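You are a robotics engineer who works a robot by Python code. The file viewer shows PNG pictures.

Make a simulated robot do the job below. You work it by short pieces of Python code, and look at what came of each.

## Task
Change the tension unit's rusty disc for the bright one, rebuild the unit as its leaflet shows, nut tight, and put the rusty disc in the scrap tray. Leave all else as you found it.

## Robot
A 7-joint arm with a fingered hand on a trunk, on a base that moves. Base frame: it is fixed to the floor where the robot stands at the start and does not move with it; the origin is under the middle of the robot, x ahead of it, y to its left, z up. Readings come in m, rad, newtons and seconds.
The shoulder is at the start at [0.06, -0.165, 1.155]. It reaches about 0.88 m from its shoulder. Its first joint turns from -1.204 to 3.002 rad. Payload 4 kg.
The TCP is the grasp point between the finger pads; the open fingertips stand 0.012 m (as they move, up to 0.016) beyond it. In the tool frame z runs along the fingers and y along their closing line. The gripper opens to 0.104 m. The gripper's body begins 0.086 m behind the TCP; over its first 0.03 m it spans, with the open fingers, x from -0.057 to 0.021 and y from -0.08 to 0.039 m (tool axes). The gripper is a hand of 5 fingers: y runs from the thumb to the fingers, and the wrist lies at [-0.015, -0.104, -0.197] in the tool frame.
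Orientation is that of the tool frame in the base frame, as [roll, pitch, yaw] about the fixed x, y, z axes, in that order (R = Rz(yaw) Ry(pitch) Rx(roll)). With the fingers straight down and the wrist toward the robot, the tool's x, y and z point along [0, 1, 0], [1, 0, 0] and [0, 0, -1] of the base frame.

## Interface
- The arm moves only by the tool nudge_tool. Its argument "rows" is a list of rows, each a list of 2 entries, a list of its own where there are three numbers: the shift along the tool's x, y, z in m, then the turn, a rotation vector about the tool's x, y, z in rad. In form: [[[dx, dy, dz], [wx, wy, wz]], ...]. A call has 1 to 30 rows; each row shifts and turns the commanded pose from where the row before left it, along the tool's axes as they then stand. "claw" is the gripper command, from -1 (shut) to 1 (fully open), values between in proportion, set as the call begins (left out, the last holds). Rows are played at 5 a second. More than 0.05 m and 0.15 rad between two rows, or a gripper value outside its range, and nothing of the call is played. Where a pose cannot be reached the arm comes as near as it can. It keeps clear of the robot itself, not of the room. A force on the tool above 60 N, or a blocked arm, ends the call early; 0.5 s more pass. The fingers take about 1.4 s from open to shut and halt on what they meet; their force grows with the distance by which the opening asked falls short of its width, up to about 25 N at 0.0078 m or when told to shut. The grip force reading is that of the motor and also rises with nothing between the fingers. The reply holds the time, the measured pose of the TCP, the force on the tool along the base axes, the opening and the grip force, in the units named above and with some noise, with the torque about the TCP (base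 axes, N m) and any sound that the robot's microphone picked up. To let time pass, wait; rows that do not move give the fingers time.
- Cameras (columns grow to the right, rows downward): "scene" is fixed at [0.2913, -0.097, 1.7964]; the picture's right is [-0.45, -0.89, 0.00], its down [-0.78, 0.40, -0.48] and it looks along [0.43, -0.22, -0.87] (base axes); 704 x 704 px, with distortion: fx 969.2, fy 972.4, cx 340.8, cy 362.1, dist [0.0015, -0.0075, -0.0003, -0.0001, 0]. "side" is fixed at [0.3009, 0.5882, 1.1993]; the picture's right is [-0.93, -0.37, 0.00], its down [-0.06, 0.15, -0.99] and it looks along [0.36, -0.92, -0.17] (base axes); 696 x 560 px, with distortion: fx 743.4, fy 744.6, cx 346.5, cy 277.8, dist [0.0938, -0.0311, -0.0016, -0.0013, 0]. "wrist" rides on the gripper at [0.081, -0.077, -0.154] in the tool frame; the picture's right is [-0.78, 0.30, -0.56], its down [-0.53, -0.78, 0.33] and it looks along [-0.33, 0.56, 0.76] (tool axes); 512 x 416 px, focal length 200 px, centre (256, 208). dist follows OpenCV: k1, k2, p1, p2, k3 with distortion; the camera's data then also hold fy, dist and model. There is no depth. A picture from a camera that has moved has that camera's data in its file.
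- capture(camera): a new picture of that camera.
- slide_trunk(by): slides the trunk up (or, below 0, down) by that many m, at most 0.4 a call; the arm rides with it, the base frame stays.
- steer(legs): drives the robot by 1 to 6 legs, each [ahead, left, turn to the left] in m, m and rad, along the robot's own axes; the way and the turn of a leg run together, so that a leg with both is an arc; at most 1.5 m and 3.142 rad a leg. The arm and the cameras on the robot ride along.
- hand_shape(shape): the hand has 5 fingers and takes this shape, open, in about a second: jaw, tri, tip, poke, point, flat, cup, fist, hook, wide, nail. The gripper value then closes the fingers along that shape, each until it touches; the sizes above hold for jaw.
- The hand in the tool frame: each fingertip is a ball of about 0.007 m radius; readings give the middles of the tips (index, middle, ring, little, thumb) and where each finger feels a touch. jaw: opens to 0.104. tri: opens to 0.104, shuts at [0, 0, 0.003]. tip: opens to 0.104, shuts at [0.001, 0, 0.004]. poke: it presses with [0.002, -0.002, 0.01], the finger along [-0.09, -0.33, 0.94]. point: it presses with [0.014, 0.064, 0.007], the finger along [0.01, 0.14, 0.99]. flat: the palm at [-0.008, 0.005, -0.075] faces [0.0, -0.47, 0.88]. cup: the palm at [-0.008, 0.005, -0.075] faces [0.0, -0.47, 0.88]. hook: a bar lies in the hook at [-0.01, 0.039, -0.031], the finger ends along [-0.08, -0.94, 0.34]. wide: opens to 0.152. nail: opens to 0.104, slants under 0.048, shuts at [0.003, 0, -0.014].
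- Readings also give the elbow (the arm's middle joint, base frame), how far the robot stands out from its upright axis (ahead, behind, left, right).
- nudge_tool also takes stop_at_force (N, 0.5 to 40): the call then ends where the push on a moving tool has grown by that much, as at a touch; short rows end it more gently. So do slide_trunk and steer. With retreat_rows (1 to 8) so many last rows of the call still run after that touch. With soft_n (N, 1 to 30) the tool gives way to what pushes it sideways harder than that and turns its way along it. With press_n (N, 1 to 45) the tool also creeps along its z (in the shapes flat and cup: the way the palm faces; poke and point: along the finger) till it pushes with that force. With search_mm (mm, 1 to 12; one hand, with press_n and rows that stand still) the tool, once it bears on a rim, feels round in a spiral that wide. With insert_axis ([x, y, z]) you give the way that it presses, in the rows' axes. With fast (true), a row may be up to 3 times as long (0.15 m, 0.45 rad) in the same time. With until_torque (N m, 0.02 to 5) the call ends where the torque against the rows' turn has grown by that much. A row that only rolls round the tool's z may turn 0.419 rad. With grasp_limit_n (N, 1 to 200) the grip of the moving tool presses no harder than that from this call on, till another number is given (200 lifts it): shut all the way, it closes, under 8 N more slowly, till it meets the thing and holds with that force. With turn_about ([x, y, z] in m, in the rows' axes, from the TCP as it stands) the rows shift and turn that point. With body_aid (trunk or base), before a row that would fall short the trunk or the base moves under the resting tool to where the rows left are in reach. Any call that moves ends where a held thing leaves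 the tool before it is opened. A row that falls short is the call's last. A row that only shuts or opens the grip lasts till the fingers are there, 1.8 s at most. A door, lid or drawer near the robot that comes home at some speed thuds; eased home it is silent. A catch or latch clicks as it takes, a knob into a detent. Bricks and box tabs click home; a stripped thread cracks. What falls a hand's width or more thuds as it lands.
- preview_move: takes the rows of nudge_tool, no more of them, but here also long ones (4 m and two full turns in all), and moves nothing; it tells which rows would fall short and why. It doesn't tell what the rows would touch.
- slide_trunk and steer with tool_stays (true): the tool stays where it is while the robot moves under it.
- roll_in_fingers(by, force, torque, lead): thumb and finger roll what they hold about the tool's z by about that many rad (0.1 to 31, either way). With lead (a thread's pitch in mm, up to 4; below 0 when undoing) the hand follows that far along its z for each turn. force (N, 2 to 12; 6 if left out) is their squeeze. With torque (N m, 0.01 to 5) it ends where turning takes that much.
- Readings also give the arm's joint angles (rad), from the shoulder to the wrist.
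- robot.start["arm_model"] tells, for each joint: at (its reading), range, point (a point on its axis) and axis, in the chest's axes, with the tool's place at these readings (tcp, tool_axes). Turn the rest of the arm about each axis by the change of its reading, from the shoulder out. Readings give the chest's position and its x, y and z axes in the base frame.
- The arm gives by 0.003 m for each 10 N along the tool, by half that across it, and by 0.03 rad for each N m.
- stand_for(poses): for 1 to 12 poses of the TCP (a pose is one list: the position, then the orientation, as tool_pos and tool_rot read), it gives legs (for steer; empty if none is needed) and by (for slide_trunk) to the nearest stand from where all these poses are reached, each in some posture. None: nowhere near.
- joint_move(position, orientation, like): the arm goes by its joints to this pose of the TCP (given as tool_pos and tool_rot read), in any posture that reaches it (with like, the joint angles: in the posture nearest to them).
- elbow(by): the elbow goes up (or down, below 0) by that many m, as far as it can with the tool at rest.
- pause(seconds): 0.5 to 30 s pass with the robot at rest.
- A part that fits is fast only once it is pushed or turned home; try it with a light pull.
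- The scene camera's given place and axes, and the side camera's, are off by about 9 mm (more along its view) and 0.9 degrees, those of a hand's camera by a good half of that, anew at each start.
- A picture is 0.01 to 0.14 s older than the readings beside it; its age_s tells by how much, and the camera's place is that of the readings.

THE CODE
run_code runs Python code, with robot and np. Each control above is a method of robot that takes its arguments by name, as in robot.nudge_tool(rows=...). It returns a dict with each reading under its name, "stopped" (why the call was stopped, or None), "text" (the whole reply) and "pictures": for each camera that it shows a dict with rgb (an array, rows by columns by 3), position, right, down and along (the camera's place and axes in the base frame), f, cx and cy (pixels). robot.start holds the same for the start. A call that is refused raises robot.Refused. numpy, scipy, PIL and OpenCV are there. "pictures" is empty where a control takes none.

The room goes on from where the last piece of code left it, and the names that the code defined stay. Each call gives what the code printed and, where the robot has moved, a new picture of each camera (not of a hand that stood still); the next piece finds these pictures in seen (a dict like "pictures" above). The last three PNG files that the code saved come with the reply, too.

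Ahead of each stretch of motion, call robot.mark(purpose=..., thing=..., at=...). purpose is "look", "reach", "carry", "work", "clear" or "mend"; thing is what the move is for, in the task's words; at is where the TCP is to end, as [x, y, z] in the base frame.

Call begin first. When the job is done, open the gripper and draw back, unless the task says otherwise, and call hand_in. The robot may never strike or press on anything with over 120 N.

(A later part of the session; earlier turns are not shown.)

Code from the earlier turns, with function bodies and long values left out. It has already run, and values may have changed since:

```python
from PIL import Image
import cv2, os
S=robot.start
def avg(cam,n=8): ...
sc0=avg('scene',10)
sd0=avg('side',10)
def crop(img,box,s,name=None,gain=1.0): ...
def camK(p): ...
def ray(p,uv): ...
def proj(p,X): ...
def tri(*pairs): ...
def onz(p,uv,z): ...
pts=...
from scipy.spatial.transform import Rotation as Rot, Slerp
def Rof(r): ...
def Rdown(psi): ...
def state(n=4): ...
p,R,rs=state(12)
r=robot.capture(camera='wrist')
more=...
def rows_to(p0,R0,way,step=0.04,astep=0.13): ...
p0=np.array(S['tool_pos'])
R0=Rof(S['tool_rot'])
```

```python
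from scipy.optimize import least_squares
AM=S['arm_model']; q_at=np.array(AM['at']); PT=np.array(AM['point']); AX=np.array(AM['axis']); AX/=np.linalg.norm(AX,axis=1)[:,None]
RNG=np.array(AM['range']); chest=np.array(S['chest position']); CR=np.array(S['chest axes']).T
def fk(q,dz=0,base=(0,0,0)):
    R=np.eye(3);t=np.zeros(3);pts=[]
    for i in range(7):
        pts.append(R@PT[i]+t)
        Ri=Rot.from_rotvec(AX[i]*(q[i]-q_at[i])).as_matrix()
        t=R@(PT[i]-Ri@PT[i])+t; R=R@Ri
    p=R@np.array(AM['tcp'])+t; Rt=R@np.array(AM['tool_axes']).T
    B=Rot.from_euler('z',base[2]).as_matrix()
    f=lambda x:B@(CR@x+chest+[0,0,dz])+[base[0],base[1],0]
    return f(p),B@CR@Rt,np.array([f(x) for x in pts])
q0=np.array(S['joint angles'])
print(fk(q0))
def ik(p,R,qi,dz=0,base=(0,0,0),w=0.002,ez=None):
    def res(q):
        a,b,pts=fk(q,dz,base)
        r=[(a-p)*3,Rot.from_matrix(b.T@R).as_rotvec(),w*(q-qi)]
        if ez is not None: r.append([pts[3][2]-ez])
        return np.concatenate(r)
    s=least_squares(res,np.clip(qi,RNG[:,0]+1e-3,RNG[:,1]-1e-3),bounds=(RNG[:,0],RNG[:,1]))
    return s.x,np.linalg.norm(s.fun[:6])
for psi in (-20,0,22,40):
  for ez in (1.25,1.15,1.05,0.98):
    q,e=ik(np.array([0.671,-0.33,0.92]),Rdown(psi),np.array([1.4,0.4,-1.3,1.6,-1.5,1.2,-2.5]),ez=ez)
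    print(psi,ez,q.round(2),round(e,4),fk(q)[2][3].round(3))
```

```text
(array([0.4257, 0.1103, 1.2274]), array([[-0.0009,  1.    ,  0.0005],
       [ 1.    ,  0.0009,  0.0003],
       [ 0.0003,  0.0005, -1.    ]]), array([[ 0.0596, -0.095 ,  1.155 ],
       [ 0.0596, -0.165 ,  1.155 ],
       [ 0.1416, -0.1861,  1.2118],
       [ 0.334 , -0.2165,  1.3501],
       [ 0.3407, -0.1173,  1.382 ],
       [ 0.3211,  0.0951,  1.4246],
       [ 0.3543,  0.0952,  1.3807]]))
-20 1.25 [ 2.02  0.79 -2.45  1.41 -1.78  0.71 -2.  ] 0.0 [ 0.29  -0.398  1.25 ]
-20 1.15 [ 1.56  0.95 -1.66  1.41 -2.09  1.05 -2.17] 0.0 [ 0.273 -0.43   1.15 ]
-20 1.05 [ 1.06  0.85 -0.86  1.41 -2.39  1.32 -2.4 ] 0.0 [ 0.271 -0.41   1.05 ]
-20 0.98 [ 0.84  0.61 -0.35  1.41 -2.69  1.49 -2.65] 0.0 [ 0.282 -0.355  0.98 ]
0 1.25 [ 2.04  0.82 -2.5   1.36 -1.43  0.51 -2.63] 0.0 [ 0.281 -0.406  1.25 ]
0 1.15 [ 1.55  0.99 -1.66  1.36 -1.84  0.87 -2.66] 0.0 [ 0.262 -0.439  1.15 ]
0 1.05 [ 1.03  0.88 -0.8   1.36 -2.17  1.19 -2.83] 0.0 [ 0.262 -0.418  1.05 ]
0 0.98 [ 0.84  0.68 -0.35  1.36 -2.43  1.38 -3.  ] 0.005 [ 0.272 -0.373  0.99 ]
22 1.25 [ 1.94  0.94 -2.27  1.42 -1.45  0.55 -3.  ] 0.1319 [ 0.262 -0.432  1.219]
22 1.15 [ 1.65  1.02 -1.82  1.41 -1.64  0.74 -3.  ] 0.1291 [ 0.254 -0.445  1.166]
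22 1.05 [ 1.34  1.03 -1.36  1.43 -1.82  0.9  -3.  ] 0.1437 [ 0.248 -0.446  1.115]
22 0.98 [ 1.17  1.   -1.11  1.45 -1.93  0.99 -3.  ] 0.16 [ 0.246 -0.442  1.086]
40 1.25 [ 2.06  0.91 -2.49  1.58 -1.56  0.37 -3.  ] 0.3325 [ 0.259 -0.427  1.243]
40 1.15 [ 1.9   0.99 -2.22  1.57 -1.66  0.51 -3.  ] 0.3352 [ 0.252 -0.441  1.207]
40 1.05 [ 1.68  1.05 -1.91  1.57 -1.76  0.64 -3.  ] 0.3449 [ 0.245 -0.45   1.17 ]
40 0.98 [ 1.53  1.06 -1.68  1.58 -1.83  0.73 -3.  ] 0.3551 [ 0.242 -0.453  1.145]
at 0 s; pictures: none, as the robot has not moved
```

```python
for psi in (22,32,40):
  for ez in (1.15,1.05,1.0):
    for P_ in ([0.671,-0.33,1.02],[0.763,-0.363,0.875],[0.739,-0.139,0.875]):
        q,e=ik(np.array(P_),Rdown(psi),np.array([1.3,0.9,-1.3,1.4,1.4,-0.9,-0.3]),ez=ez)
        print(psi,ez,P_,q.round(2),round(e,4),fk(q)[2][3].round(3))
qg,e=ik(np.array([0.671,-0.33,1.02]),Rdown(30),np.array([1.3,0.9,-1.3,1.4,1.4,-0.9,-0.3]),ez=1.1)
pa=fk(q0)[0];pb=fk(qg)[0]
for t in np.linspace(0,1,11):
    a,b,pts=fk(q0+(qg-q0)*t); u=(pb-pa)/np.linalg.norm(pb-pa)
    print(round(t,1),a.round(3),b[:,2].round(2),round(np.linalg.norm(np.cross(a-pa,u)),3))
```

```text
22 1.15 [0.671, -0.33, 1.02] [ 1.52  0.96 -1.28  1.2   1.56 -1.15 -0.17] 0.0 [ 0.27  -0.433  1.15 ]
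22 1.15 [0.763, -0.363, 0.875] [ 1.55  0.49 -2.38  0.31  2.86 -0.85 -0.9 ] 0.022 [ 0.366 -0.314  1.135]
22 1.15 [0.739, -0.139, 0.875] [ 1.57  0.52 -1.87  1.03  1.64 -0.67  0.15] 0.0 [ 0.364 -0.319  1.15 ]
22 1.05 [0.671, -0.33, 1.02] [ 1.1   0.69 -0.35  1.2   0.98 -1.55 -0.3 ] 0.0 [ 0.306 -0.375  1.05 ]
22 1.05 [0.763, -0.363, 0.875] [ 1.23  0.37  0.11  0.38  0.48 -1.17 -0.85] 0.0286 [ 0.365 -0.29   1.069]
22 1.05 [0.739, -0.139, 0.875] [ 1.19  0.49 -1.05  1.03  1.08 -1.02  0.05] 0.0 [ 0.35  -0.309  1.05 ]
22 1.0 [0.671, -0.33, 1.02] [ 1.06  0.35  0.19  1.21  0.45 -1.79 -0.56] 0.0065 [ 0.346 -0.286  1.016]
22 1.0 [0.763, -0.363, 0.875] [ 1.16  0.36  0.15  0.51  0.46 -1.22 -0.82] 0.047 [ 0.359 -0.288  1.047]
22 1.0 [0.739, -0.139, 0.875] [ 1.02  0.34 -0.59  1.03  0.76 -1.2  -0.1 ] 0.0 [ 0.345 -0.268  1.   ]
32 1.15 [0.671, -0.33, 1.02] [ 1.52  0.93 -1.27  1.1   1.68 -1.2  -0.43] 0.0 [ 0.278 -0.426  1.15 ]
32 1.15 [0.763, -0.363, 0.875] [ 1.52  0.49 -2.28  0.23  2.86 -0.97 -1.1 ] 0.0561 [ 0.366 -0.311  1.126]
32 1.15 [0.739, -0.139, 0.875] [ 1.57  0.51 -1.89  0.95  1.91 -0.68 -0.23] 0.0 [ 0.366 -0.314  1.15 ]
32 1.05 [0.671, -0.33, 1.02] [ 1.12  0.62 -0.24  1.1   0.98 -1.63 -0.53] 0.0 [ 0.32  -0.358  1.05 ]
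32 1.05 [0.763, -0.363, 0.875] [ 1.27  0.39  0.11  0.31  0.56 -1.21 -1.05] 0.0612 [ 0.365 -0.295  1.08 ]
32 1.05 [0.739, -0.139, 0.875] [ 1.19  0.47 -1.    0.95  1.21 -1.04 -0.23] 0.0 [ 0.353 -0.302  1.05 ]
32 1.0 [0.671, -0.33, 1.02] [ 1.09  0.37  0.18  1.13  0.54 -1.81 -0.72] 0.0117 [ 0.349 -0.292  1.027]
32 1.0 [0.763, -0.363, 0.875] [ 1.2   0.38  0.14  0.43  0.54 -1.26 -1.02] 0.0744 [ 0.361 -0.293  1.06 ]
32 1.0 [0.739, -0.139, 0.875] [ 1.03  0.29 -0.46  0.95  0.8  -1.25 -0.38] 0.0 [ 0.35  -0.254  1.   ]
40 1.15 [0.671, -0.33, 1.02] [ 1.52  0.89 -1.25  1.01  1.76 -1.26 -0.62] 0.0 [ 0.287 -0.418  1.15 ]
40 1.15 [0.763, -0.363, 0.875] [ 1.5   0.48 -2.24  0.2   2.86 -1.05 -1.24] 0.0884 [ 0.366 -0.309  1.122]
40 1.15 [0.739, -0.139, 0.875] [ 1.58  0.48 -1.92  0.86  2.13 -0.72 -0.53] 0.0 [ 0.37  -0.305  1.15 ]
40 1.05 [0.671, -0.33, 1.02] [ 1.14  0.51 -0.06  1.01  0.84 -1.75 -0.76] 0.0001 [ 0.338 -0.331  1.05 ]
40 1.05 [0.763, -0.363, 0.875] [ 1.29  0.4   0.1   0.28  0.6  -1.26 -1.19] 0.0922 [ 0.366 -0.298  1.087]
40 1.05 [0.739, -0.139, 0.875] [ 1.19  0.43 -0.94  0.86  1.28 -1.08 -0.46] 0.0 [ 0.358 -0.292  1.05 ]
40 1.0 [0.671, -0.33, 1.02] [ 1.12  0.39  0.18  1.06  0.6  -1.84 -0.84] 0.0172 [ 0.351 -0.297  1.038]
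40 1.0 [0.763, -0.363, 0.875] [ 1.23  0.39  0.13  0.38  0.59 -1.3  -1.16] 0.102 [ 0.362 -0.297  1.068]
40 1.0 [0.739, -0.139, 0.875] [ 1.03  0.2  -0.25  0.86  0.71 -1.33 -0.63] 0.0001 [ 0.356 -0.229  1.   ]
0.0 [0.426 0.11  1.227] [ 0.  0. -1.] 0.0
0.1 [0.391 0.169 1.238] [-0.36  0.41 -0.84] 0.016
0.2 [0.375 0.207 1.308] [-0.58  0.72 -0.38] 0.033
0.3 [0.407 0.201 1.41 ] [-0.53  0.81  0.23] 0.138
0.4 [0.493 0.142 1.499] [-0.2   0.65  0.73] 0.264
0.5 [0.611 0.037 1.531] [0.29 0.3  0.91] 0.362
0.6 [ 0.724 -0.088  1.485] [ 0.72 -0.1   0.69] 0.395
0.7 [ 0.794 -0.204  1.373] [ 0.9  -0.39  0.18] 0.351
0.8 [ 0.804 -0.284  1.231] [ 0.79 -0.45 -0.41] 0.247
0.9 [ 0.756 -0.323  1.103] [ 0.44 -0.29 -0.85] 0.119
1.0 [ 0.671 -0.33   1.02 ] [ 0.  0. -1.] 0.0
at 0 s; pictures: none, as the robot has not moved
```

```python
tg=[[0.671,-0.33,0.935],[0.763,-0.363,0.875],[0.739,-0.139,0.875],[0.635,-0.125,0.885]]
for base in [(0.1,-0.15,0),(0.12,-0.25,0),(0.15,-0.3,0),(0.12,-0.25,0.2),(0.15,-0.3,0.3)]:
  for psi in (15,28):
    print('base',base,'psi',psi)
    for P_ in tg:
        q,e=ik(np.array(P_),Rdown(psi),np.array([1.4,0.6,-1.3,1.6,-1.8,1.0,-2.3]),base=base,ez=1.15)
        print('   ',q.round(2),round(e,4),fk(q,0,base)[2][3].round(3))
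# floor line of right wall from scene picture
for uv in [(560,430),(610,495),(680,570),(700,590)]: print(onz(sc0,uv,0.0))
print('leg',onz(sc0,(565,503),0))
```

```text
base (0.1, -0.15, 0) psi 15
    [ 1.55  1.04 -1.61  1.89 -2.01  1.   -2.42] 0.0 [ 0.348 -0.599  1.15 ]
    [ 1.57  0.86 -1.82  1.45 -1.83  0.72 -2.66] 0.0 [ 0.396 -0.56   1.15 ]
    [ 1.57  0.44 -1.82  1.51 -2.13  0.93 -2.08] 0.0 [ 0.475 -0.443  1.15 ]
    [ 1.57  0.53 -1.79  1.91 -2.29  1.14 -1.8 ] 0.0 [ 0.463 -0.471  1.15 ]
base (0.1, -0.15, 0) psi 28
    [ 1.55  1.06 -1.61  1.83 -1.82  0.9  -2.77] 0.0 [ 0.344 -0.602  1.15 ]
    [ 1.59  0.86 -1.85  1.42 -1.62  0.66 -3.  ] 0.0346 [ 0.395 -0.561  1.153]
    [ 1.57  0.47 -1.82  1.48 -1.98  0.79 -2.4 ] 0.0 [ 0.471 -0.453  1.15 ]
    [ 1.57  0.58 -1.79  1.9  -2.21  0.98 -2.07] 0.0 [ 0.454 -0.486  1.15 ]
base (0.12, -0.25, 0) psi 15
    [ 1.55  0.83 -1.62  1.97 -2.14  1.13 -2.13] 0.0 [ 0.423 -0.654  1.15 ]
    [ 1.57  0.72 -1.82  1.58 -2.05  0.83 -2.31] 0.0 [ 0.447 -0.626  1.15 ]
    [ 1.57  0.2  -1.82  1.43 -2.16  1.01 -1.93] 0.0 [ 0.517 -0.465  1.15 ]
    [ 1.57  0.25 -1.79  1.8  -2.28  1.24 -1.66] 0.0 [ 0.514 -0.479  1.15 ]
base (0.12, -0.25, 0) psi 28
    [ 1.55  0.87 -1.62  1.94 -2.01  0.99 -2.43] 0.0 [ 0.414 -0.662  1.15 ]
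    [ 1.57  0.74 -1.82  1.52 -1.83  0.72 -2.7 ] 0.0 [ 0.444 -0.63   1.15 ]
    [ 1.57  0.25 -1.82  1.42 -2.05  0.86 -2.21] 0.0 [ 0.514 -0.479  1.15 ]
    [ 1.57  0.3  -1.79  1.8  -2.25  1.08 -1.9 ] 0.0 [ 0.51  -0.498  1.15 ]
base (0.15, -0.3, 0) psi 15
    [ 1.56  0.73 -1.63  2.05 -2.2   1.23 -1.96] 0.0 [ 0.477 -0.677  1.15 ]
    [ 1.57  0.67 -1.82  1.69 -2.16  0.91 -2.12] 0.0 [ 0.489 -0.66   1.15 ]
    [ 1.57  0.09 -1.82  1.43 -2.18  1.08 -1.83] 0.0 [ 0.55  -0.478  1.15 ]
    [ 1.57  0.1  -1.79  1.77 -2.28  1.31 -1.57] 0.0 [ 0.55 -0.48  1.15]
base (0.15, -0.3, 0) psi 28
    [ 1.56  0.78 -1.62  2.03 -2.1   1.07 -2.24] 0.0 [ 0.466 -0.689  1.15 ]
    [ 1.57  0.7  -1.82  1.65 -1.99  0.78 -2.46] 0.0 [ 0.483 -0.668  1.15 ]
    [ 1.57  0.14 -1.82  1.44 -2.11  0.93 -2.08] 0.0 [ 0.549 -0.494  1.15 ]
    [ 1.57  0.16 -1.79  1.79 -2.26  1.15 -1.79] 0.0 [ 0.548 -0.501  1.15 ]
base (0.12, -0.25, 0.2) psi 15
    [ 1.55  1.12 -1.62  2.1  -2.16  1.15 -2.09] 0.0 [ 0.433 -0.659  1.15 ]
    [ 1.57  1.02 -1.82  1.72 -2.11  0.85 -2.26] 0.0 [ 0.457 -0.635  1.15 ]
    [ 1.57  0.48 -1.82  1.59 -2.22  1.07 -1.85] 0.0 [ 0.543 -0.476  1.15 ]
    [ 1.57  0.49 -1.79  1.93 -2.32  1.29 -1.59] 0.0 [ 0.542 -0.48   1.15 ]
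base (0.12, -0.25, 0.2) psi 28
    [ 1.54  1.16 -1.61  2.06 -2.03  1.01 -2.4 ] 0.0 [ 0.422 -0.667  1.15 ]
    [ 1.57  1.04 -1.81  1.66 -1.9   0.73 -2.64] 0.0 [ 0.453 -0.64   1.15 ]
    [ 1.57  0.53 -1.82  1.58 -2.13  0.91 -2.12] 0.0 [ 0.54  -0.491  1.15 ]
    [ 1.57  0.56 -1.79  1.94 -2.29  1.13 -1.83] 0.0 [ 0.537 -0.5    1.15 ]
base (0.15, -0.3, 0.3) psi 15
    [ 1.55  1.15 -1.62  2.23 -2.23  1.26 -1.91] 0.0 [ 0.496 -0.682  1.15 ]
    [ 1.57  1.1  -1.82  1.89 -2.23  0.95 -2.06] 0.0 [ 0.506 -0.671  1.15 ]
    [ 1.57  0.5  -1.82  1.67 -2.26  1.16 -1.71] 0.0 [ 0.593 -0.488  1.15 ]
    [ 1.57  0.46 -1.8   1.97 -2.32  1.4  -1.46] 0.0 [ 0.595 -0.475  1.15 ]
base (0.15, -0.3, 0.3) psi 28
    [ 1.54  1.2  -1.62  2.2  -2.14  1.1  -2.19] 0.0 [ 0.482 -0.695  1.15 ]
    [ 1.57  1.14 -1.82  1.85 -2.08  0.8  -2.39] 0.0 [ 0.498 -0.679  1.15 ]
    [ 1.57  0.55 -1.82  1.68 -2.21  1.   -1.95] 0.0 [ 0.59  -0.506  1.15 ]
    [ 1.57  0.53 -1.8   1.99 -2.32  1.23 -1.68] 0.0 [ 0.591 -0.498  1.15 ]
[ 0.8346 -0.8749  0.    ]
[ 0.6717 -0.8854  0.    ]
[ 0.4865 -0.9173  0.    ]
[ 0.4384 -0.9277  0.    ]
leg [ 0.6979 -0.7972  0.    ]
at 0 s; pictures: none, as the robot has not moved
```

```python
LOG=[]
def note(r,show=True):
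    global last
    last=r; LOG.append({k:v for k,v in r.items() if k!='pictures'})
    if show: print(r['text'])
    return r
robot.mark(purpose='reach',thing="the tension unit's nut",at=[0.671,-0.33,0.99])
r=note(robot.steer(legs=[[0.13,-0.27,0.0]]))
r=note(robot.hand_shape(shape='tip'))
```

```text
time_s: 2.6
tool_pos: [0.5586, -0.1614, 1.2271]
tool_rot: [-3.139, -0.003, 1.572]
force: [0.5, 0.1, -0.1]
torque: [-0.01, 0.0, -0.02]
opening: 0.1036
grasp_force: 0.2
shape: jaw
fingertips: [[0.0059, 0.0579, 0.0031], [-0.0121, 0.059, 0.0039], [-0.0288, 0.0592, -0.0004], [-0.0431, 0.0564, -0.019], [-0.0008, -0.0594, 0.0014]]
joint angles: [2.176, 0.211, -1.354, 1.738, -1.576, 1.78, -1.618]
elbow: [0.4644, -0.4868, 1.3488]
trunk travel left (down, up): [-0.65, 0.26]
robot x, y, heading: [0.1266, -0.2716, 0.0]
stands out: [0.506, 0.24, 0.24, 0.278]
chest position: [0.1328, -0.2733, 1.1553]
chest axes: [[1.0, 0.0018, -0.0025], [-0.0018, 1.0, 0.0014], [0.0025, -0.0014, 1.0]]
time_s: 3.5
tool_pos: [0.5582, -0.161, 1.2272]
tool_rot: [-3.139, -0.001, 1.572]
force: [-0.1, -0.6, 0.3]
torque: [0.0, 0.0, 0.02]
opening: 0.1035
grasp_force: 0.0
shape: tip
fingertips: [[-0.0017, 0.0581, 0.0033], [-0.0093, -0.0035, -0.0429], [-0.0249, -0.0067, -0.05], [-0.0366, -0.0085, -0.0551], [-0.0008, -0.0594, 0.0014]]
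joint angles: [2.176, 0.211, -1.354, 1.738, -1.576, 1.782, -1.618]
elbow: [0.4644, -0.4868, 1.3488]
trunk travel left (down, up): [-0.65, 0.26]
robot x, y, heading: [0.1268, -0.272, 0.0]
stands out: [0.496, 0.24, 0.24, 0.277]
chest position: [0.1327, -0.2733, 1.1553]
chest axes: [[1.0, 0.0019, -0.0023], [-0.0019, 1.0, 0.001], [0.0023, -0.001, 1.0]]
at 4 s; pictures: scene, wrist, side
```

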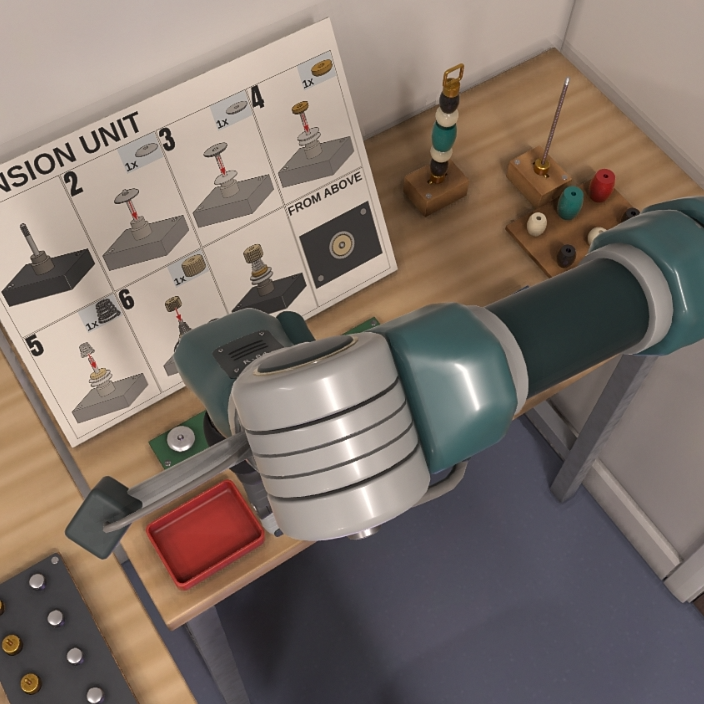

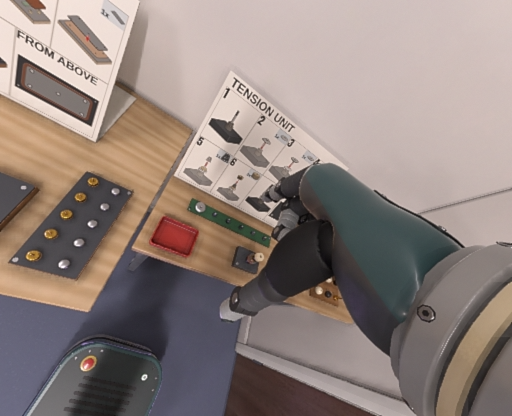

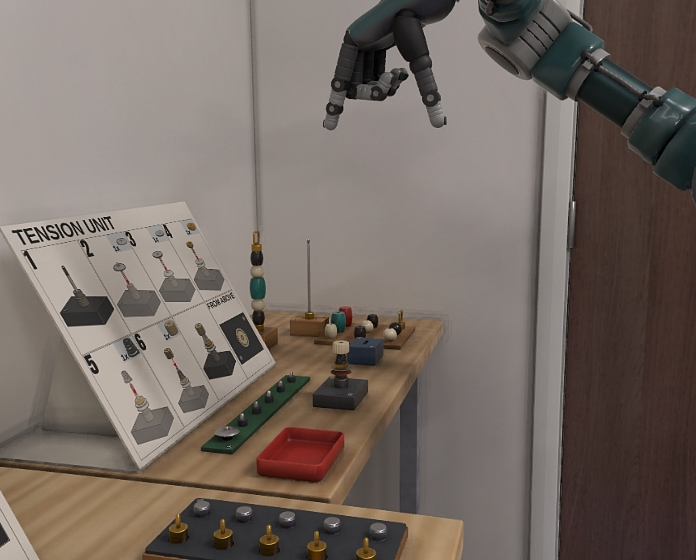

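```python
CAL=[]
def snap(n=5,cams=('scene','side','wrist')):
    d={c:avg(c,n) for c in cams}
    d['p']=np.array(last['tool_pos']); d['R']=Rof(last['tool_rot']); d['tips']=np.array(last['fingertips']); d['open']=last['opening']
    CAL.append(d); return d
c0=snap()
def claw_of(w): return float(np.clip(-1+2*w/0.104,-1,1))
def cur(): return np.array(last['tool_pos']),Rof(last['tool_rot'])
PSI=25; RW=Rdown(PSI)
p,R=cur()
rows=rows_to(p,R,[([0.671,-0.33,1.03],RW),([0.671,-0.33,0.985],RW)],0.03,0.1)
print(robot.preview_move(rows=rows)['text'])
r=note(robot.nudge_tool(rows=rows,claw=claw_of(0.042)))
c1=snap()
```

```text
every row is in reach
fingertips at the last pose, as now bent (base frame): [[0.723, -0.305, 0.982], [0.672, -0.339, 1.028], [0.675, -0.355, 1.035], [0.678, -0.367, 1.041], [0.617, -0.354, 0.983]]
time_s: 6.6
tool_pos: [0.6722, -0.3307, 0.9834]
tool_rot: [-3.141, -0.003, 2.003]
force: [1.0, 0.3, -0.1]
torque: [0.01, -0.02, 0.0]
opening: 0.041
grasp_force: 0.1
shape: tip
fingertips: [[0.0014, 0.0271, 0.0039], [-0.0092, -0.0029, -0.047], [-0.0253, -0.0069, -0.0551], [-0.0357, -0.0078, -0.0606], [-0.0001, -0.0289, 0.0031]]
joint angles: [1.649, 0.822, -1.58, 1.984, -1.963, 1.129, -2.309]
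elbow: [0.4363, -0.6726, 1.1738]
joints allow a turn about the tool's z of: [5.76, -0.349]
trunk travel left (down, up): [-0.65, 0.26]
robot x, y, heading: [0.1267, -0.2719, 0.0]
stands out: [0.592, 0.24, 0.24, 0.467]
chest position: [0.134, -0.2734, 1.1536]
chest axes: [[1.0, 0.0019, -0.0025], [-0.0019, 1.0, 0.0025], [0.0025, -0.0025, 1.0]]
at 7 s; pictures: scene, wrist, side
```

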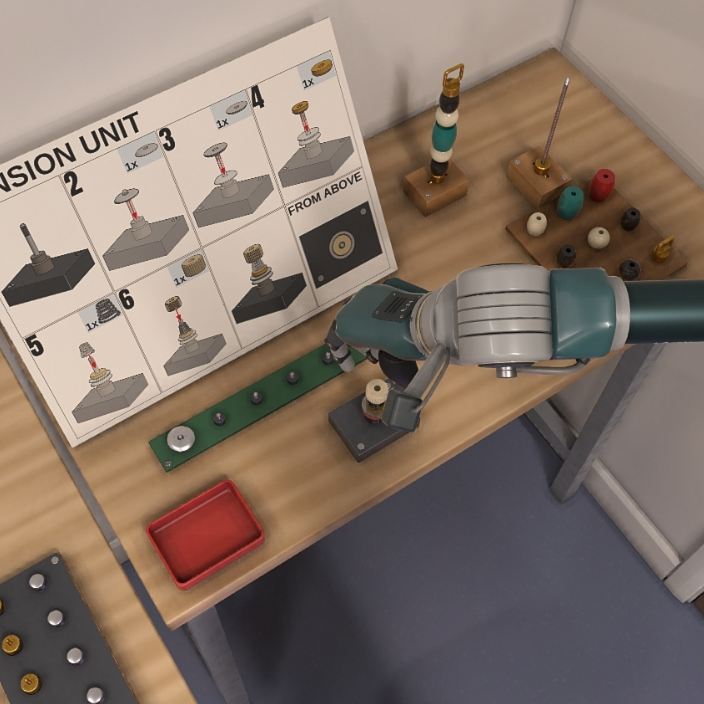

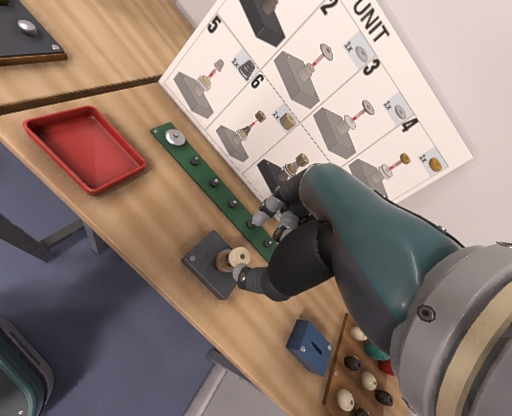

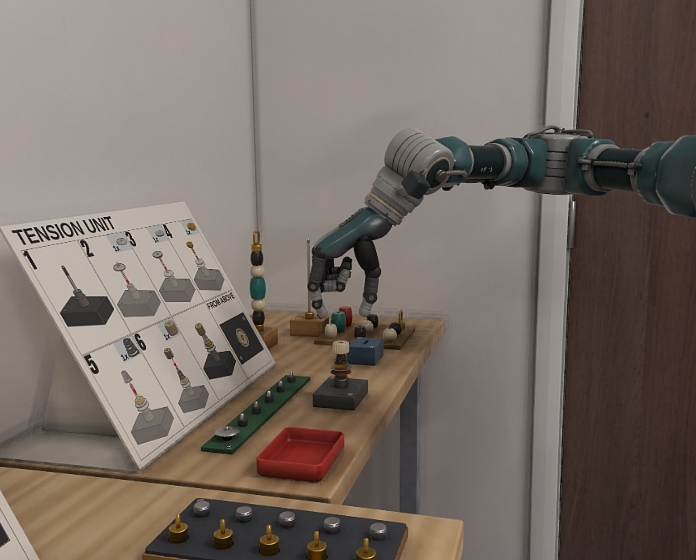

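```python
from PIL import ImageDraw
def tipsW(c): return c['p']+c['tips']@c['R'].T
def view(p,center,half,s,marks=(),gain=1.2,circ=(),grid=True):
    cx,cy=int(round(center[0])),int(round(center[1]))
    hx,hy=(half,half) if np.isscalar(half) else half
    box=(cx-hx,cy-hy,cx+hx,cy+hy)
    im=crop(p['rgb'],box,s,None,gain); d=ImageDraw.Draw(im)
    T=lambda uv:((uv[0]+0.5-box[0])*s,(uv[1]+0.5-box[1])*s)
    if grid:
        for u in range(box[0],box[2]):
            if u%10==0: x=T((u,0))[0]; d.line([x,0,x,8],fill=(255,255,0)); d.text((x+2,8),str(u),fill=(255,255,0))
        for v in range(box[1],box[3]):
            if v%10==0: y=T((0,v))[1]; d.line([0,y,8,y],fill=(255,255,0)); d.text((10,y-5),str(v),fill=(255,255,0))
    for uv in marks:
        x,y=T(uv); d.line([x-5,y,x+5,y],fill=(0,255,0)); d.line([x,y-5,x,y+5],fill=(0,255,0))
    for pl in circ:
        for uv in pl:
            x,y=T(uv); d.ellipse([x-1,y-1,x+1,y+1],fill=(0,255,255))
    return im
def ball(p,X,r=0.007,n=24):
    c=np.array(p['position']); v=X-c; v/=np.linalg.norm(v)
    a=np.cross(v,[0,0,1.]);a/=np.linalg.norm(a);b=np.cross(v,a)
    t=np.linspace(0,2*np.pi,n,endpoint=False)
    return proj(p,X+r*(np.outer(np.cos(t),a)+np.outer(np.sin(t),b)))
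def ring(p,X,r,n=36):
    t=np.linspace(0,2*np.pi,n,endpoint=False)
    return proj(p,np.array(X)+r*np.c_[np.cos(t),np.sin(t),0*t])
def hcat(ims,name):
    W=sum(i.width for i in ims);H=max(i.height for i in ims)
    o=Image.new('RGB',(W,H));x=0
    for i in ims:o.paste(i,(x,0));x+=i.width
    o.save(name)
T=tipsW(c1)[[0,4]]
for cam,nm in (('side','a.png'),('scene','b.png'),('wrist','c.png')):
    p=c1[cam]; uv=proj(p,T); print(cam,uv)
    view(p,uv.mean(0)+[0,8],50,11,uv,1.3,[ball(p,x) for x in T]).save(nm)
```

```text
side [[321.515  316.5885]
 [362.5102 315.2542]]
scene [[354.7523 354.1415]
 [402.2406 384.5231]]
wrist [[260.7523 222.2827]
 [244.2869 275.9252]]
at 7 s; pictures: a.png, b.png, c.png
```

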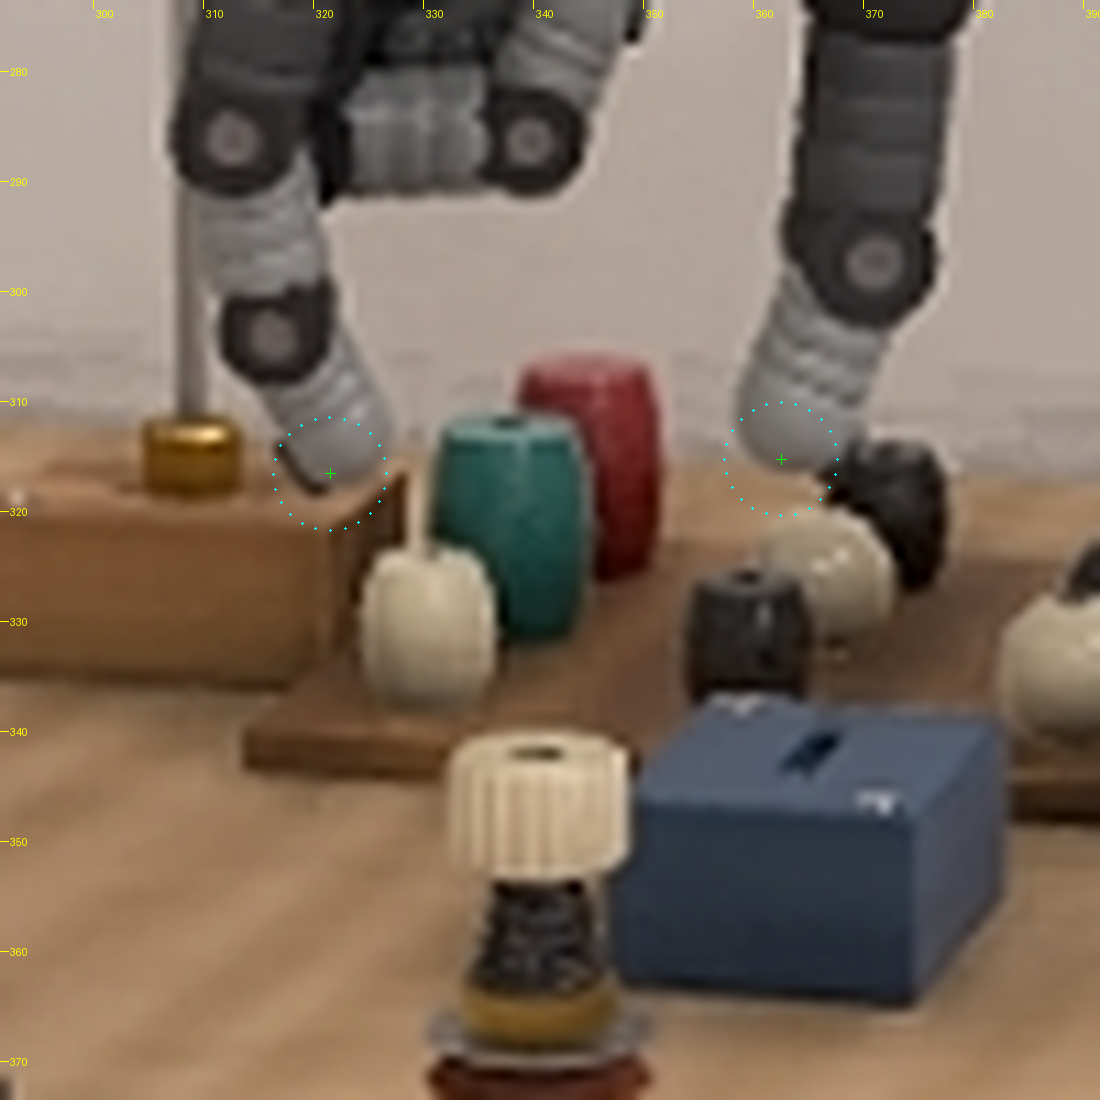

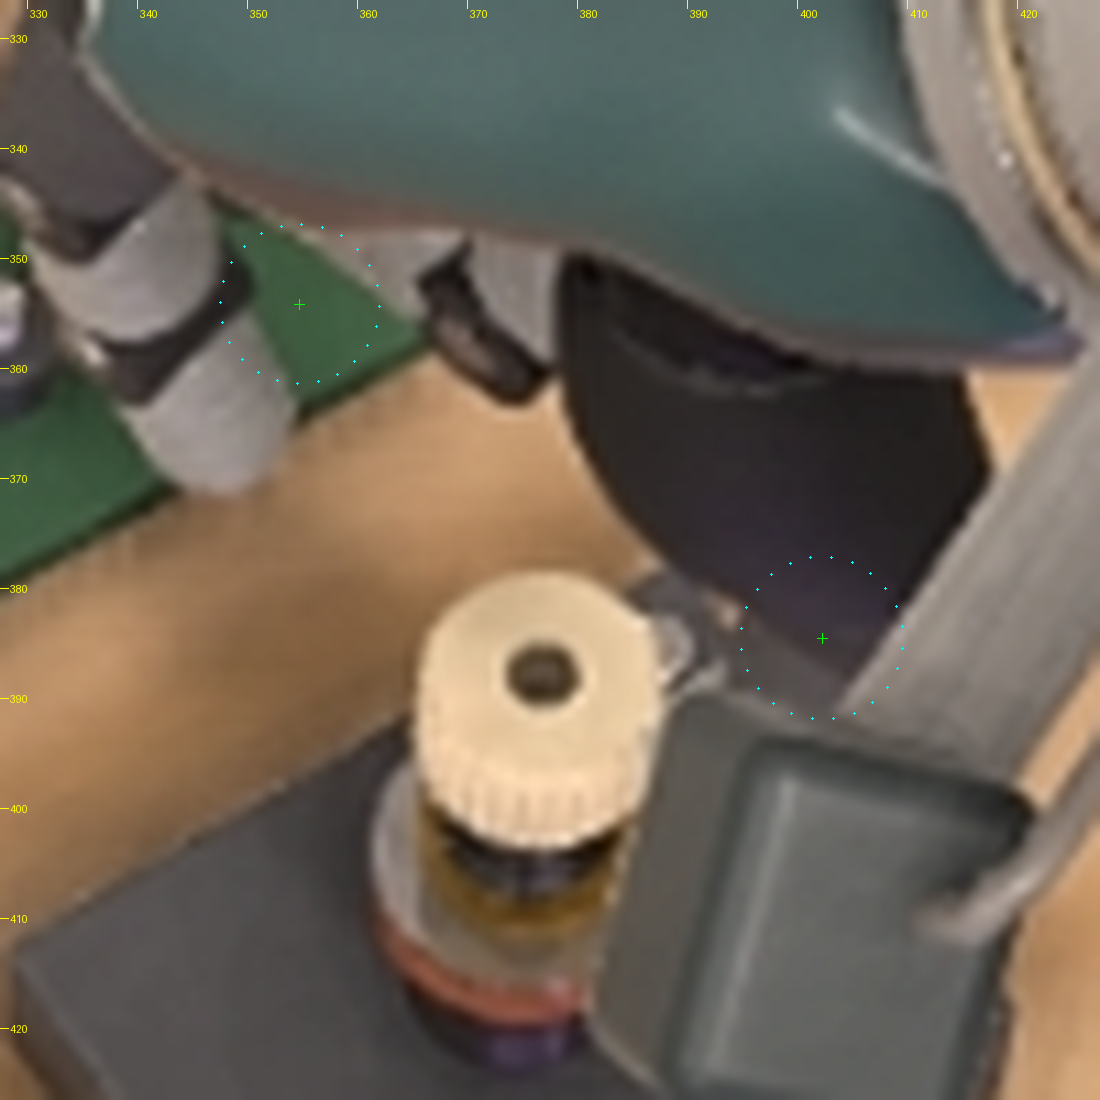

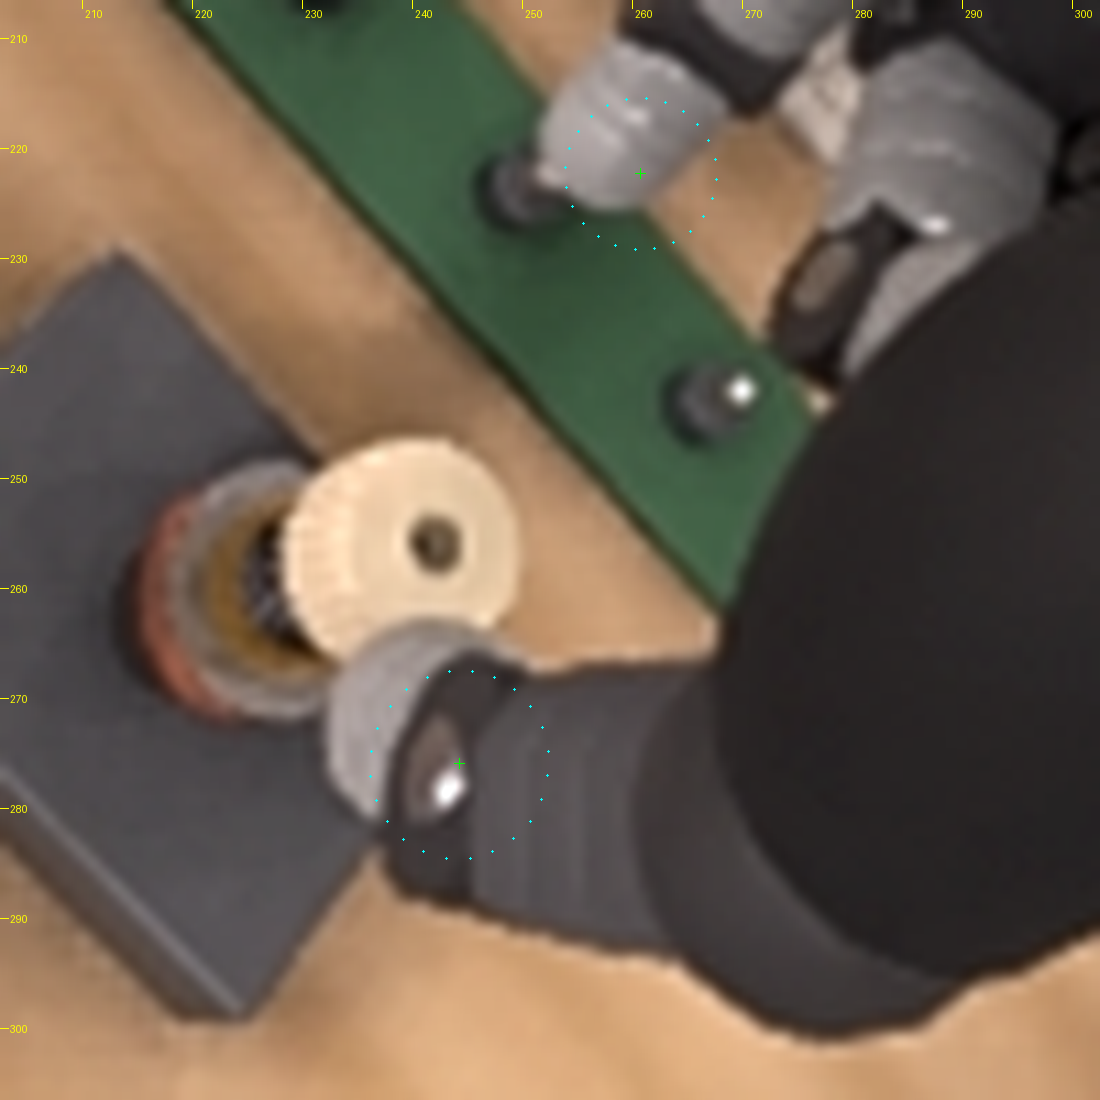

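```python
w1=c1['wrist']; w0=c0['wrist']
view(w1,(215,185),(75,75),8,gain=1.2).save('a.png')
view(w0,(225,235),(50,45),12,gain=1.2).save('b.png')
T0=tipsW(c0)[[0,4]]; uv=proj(c0['side'],T0); print(uv, proj(w0,T0))
view(c0['side'],uv.mean(0),(75,25),8,uv,1.3,[ball(c0['side'],x) for x in T0]).save('c.png')
```

```text
[[330.6903 128.5879]
 [437.6126 124.837 ]] [[271.0722 200.8928]
 [233.0367 314.0522]]
at 7 s; pictures: a.png, b.png, c.png
```

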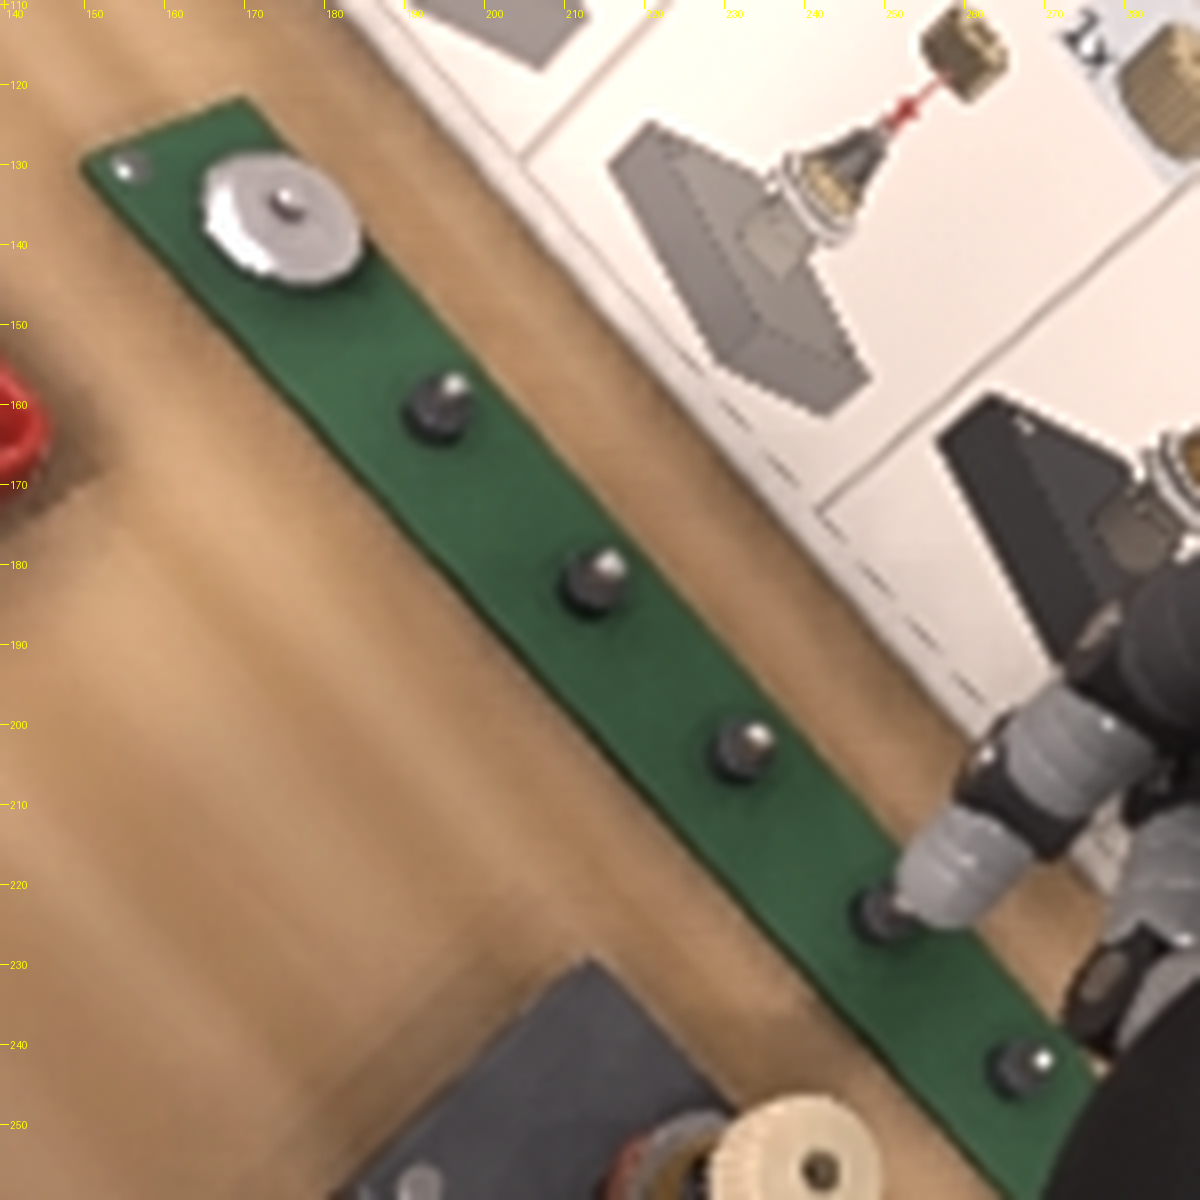

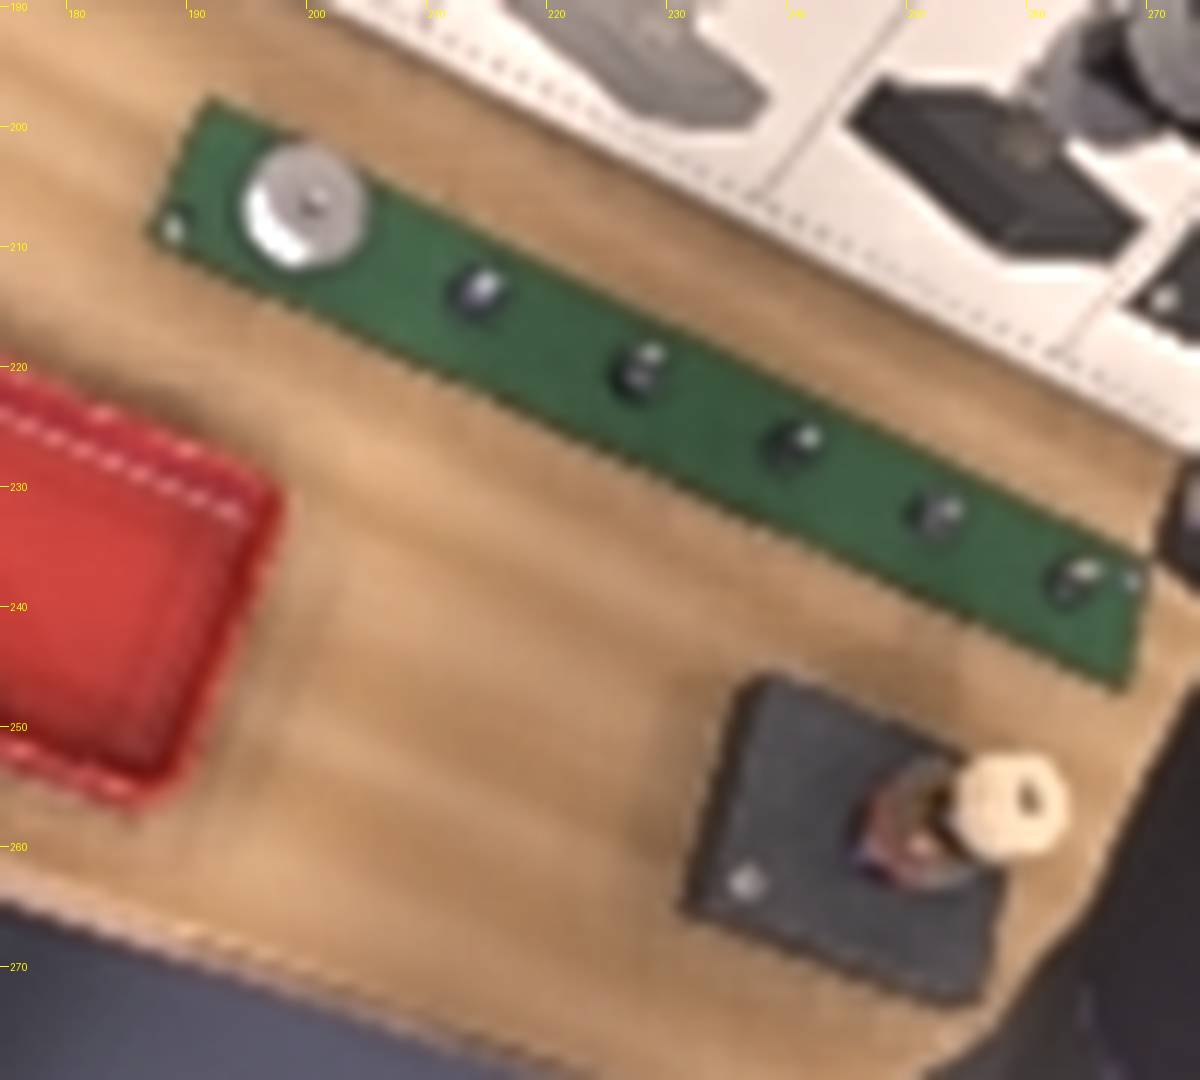

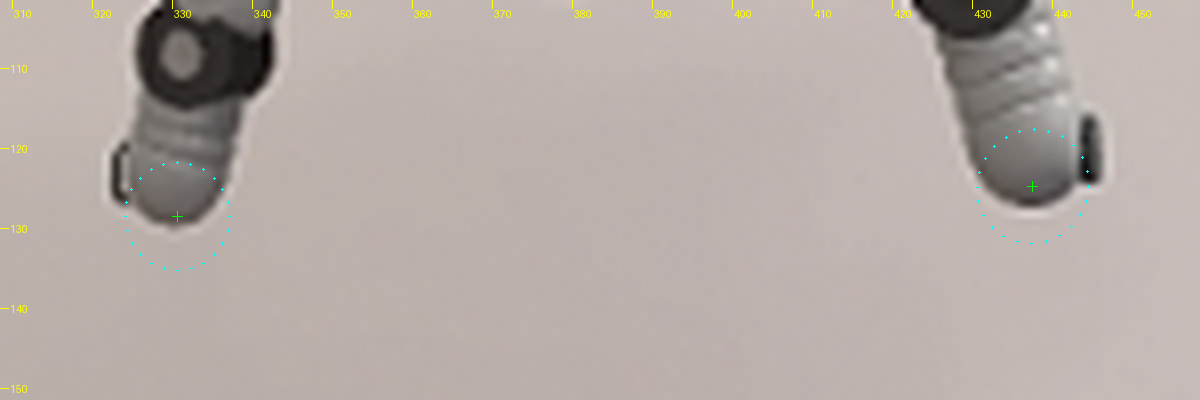

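```python
view(sc0,(205,430),(60,45),10,gain=1.3).save('a.png')
view(sc0,(340,355),(60,45),10,gain=1.3).save('b.png')
view(sd0,(285,395),(90,62),7,gain=1.5).save('c.png')
```

```text
at 7 s; pictures: a.png, b.png, c.png
```

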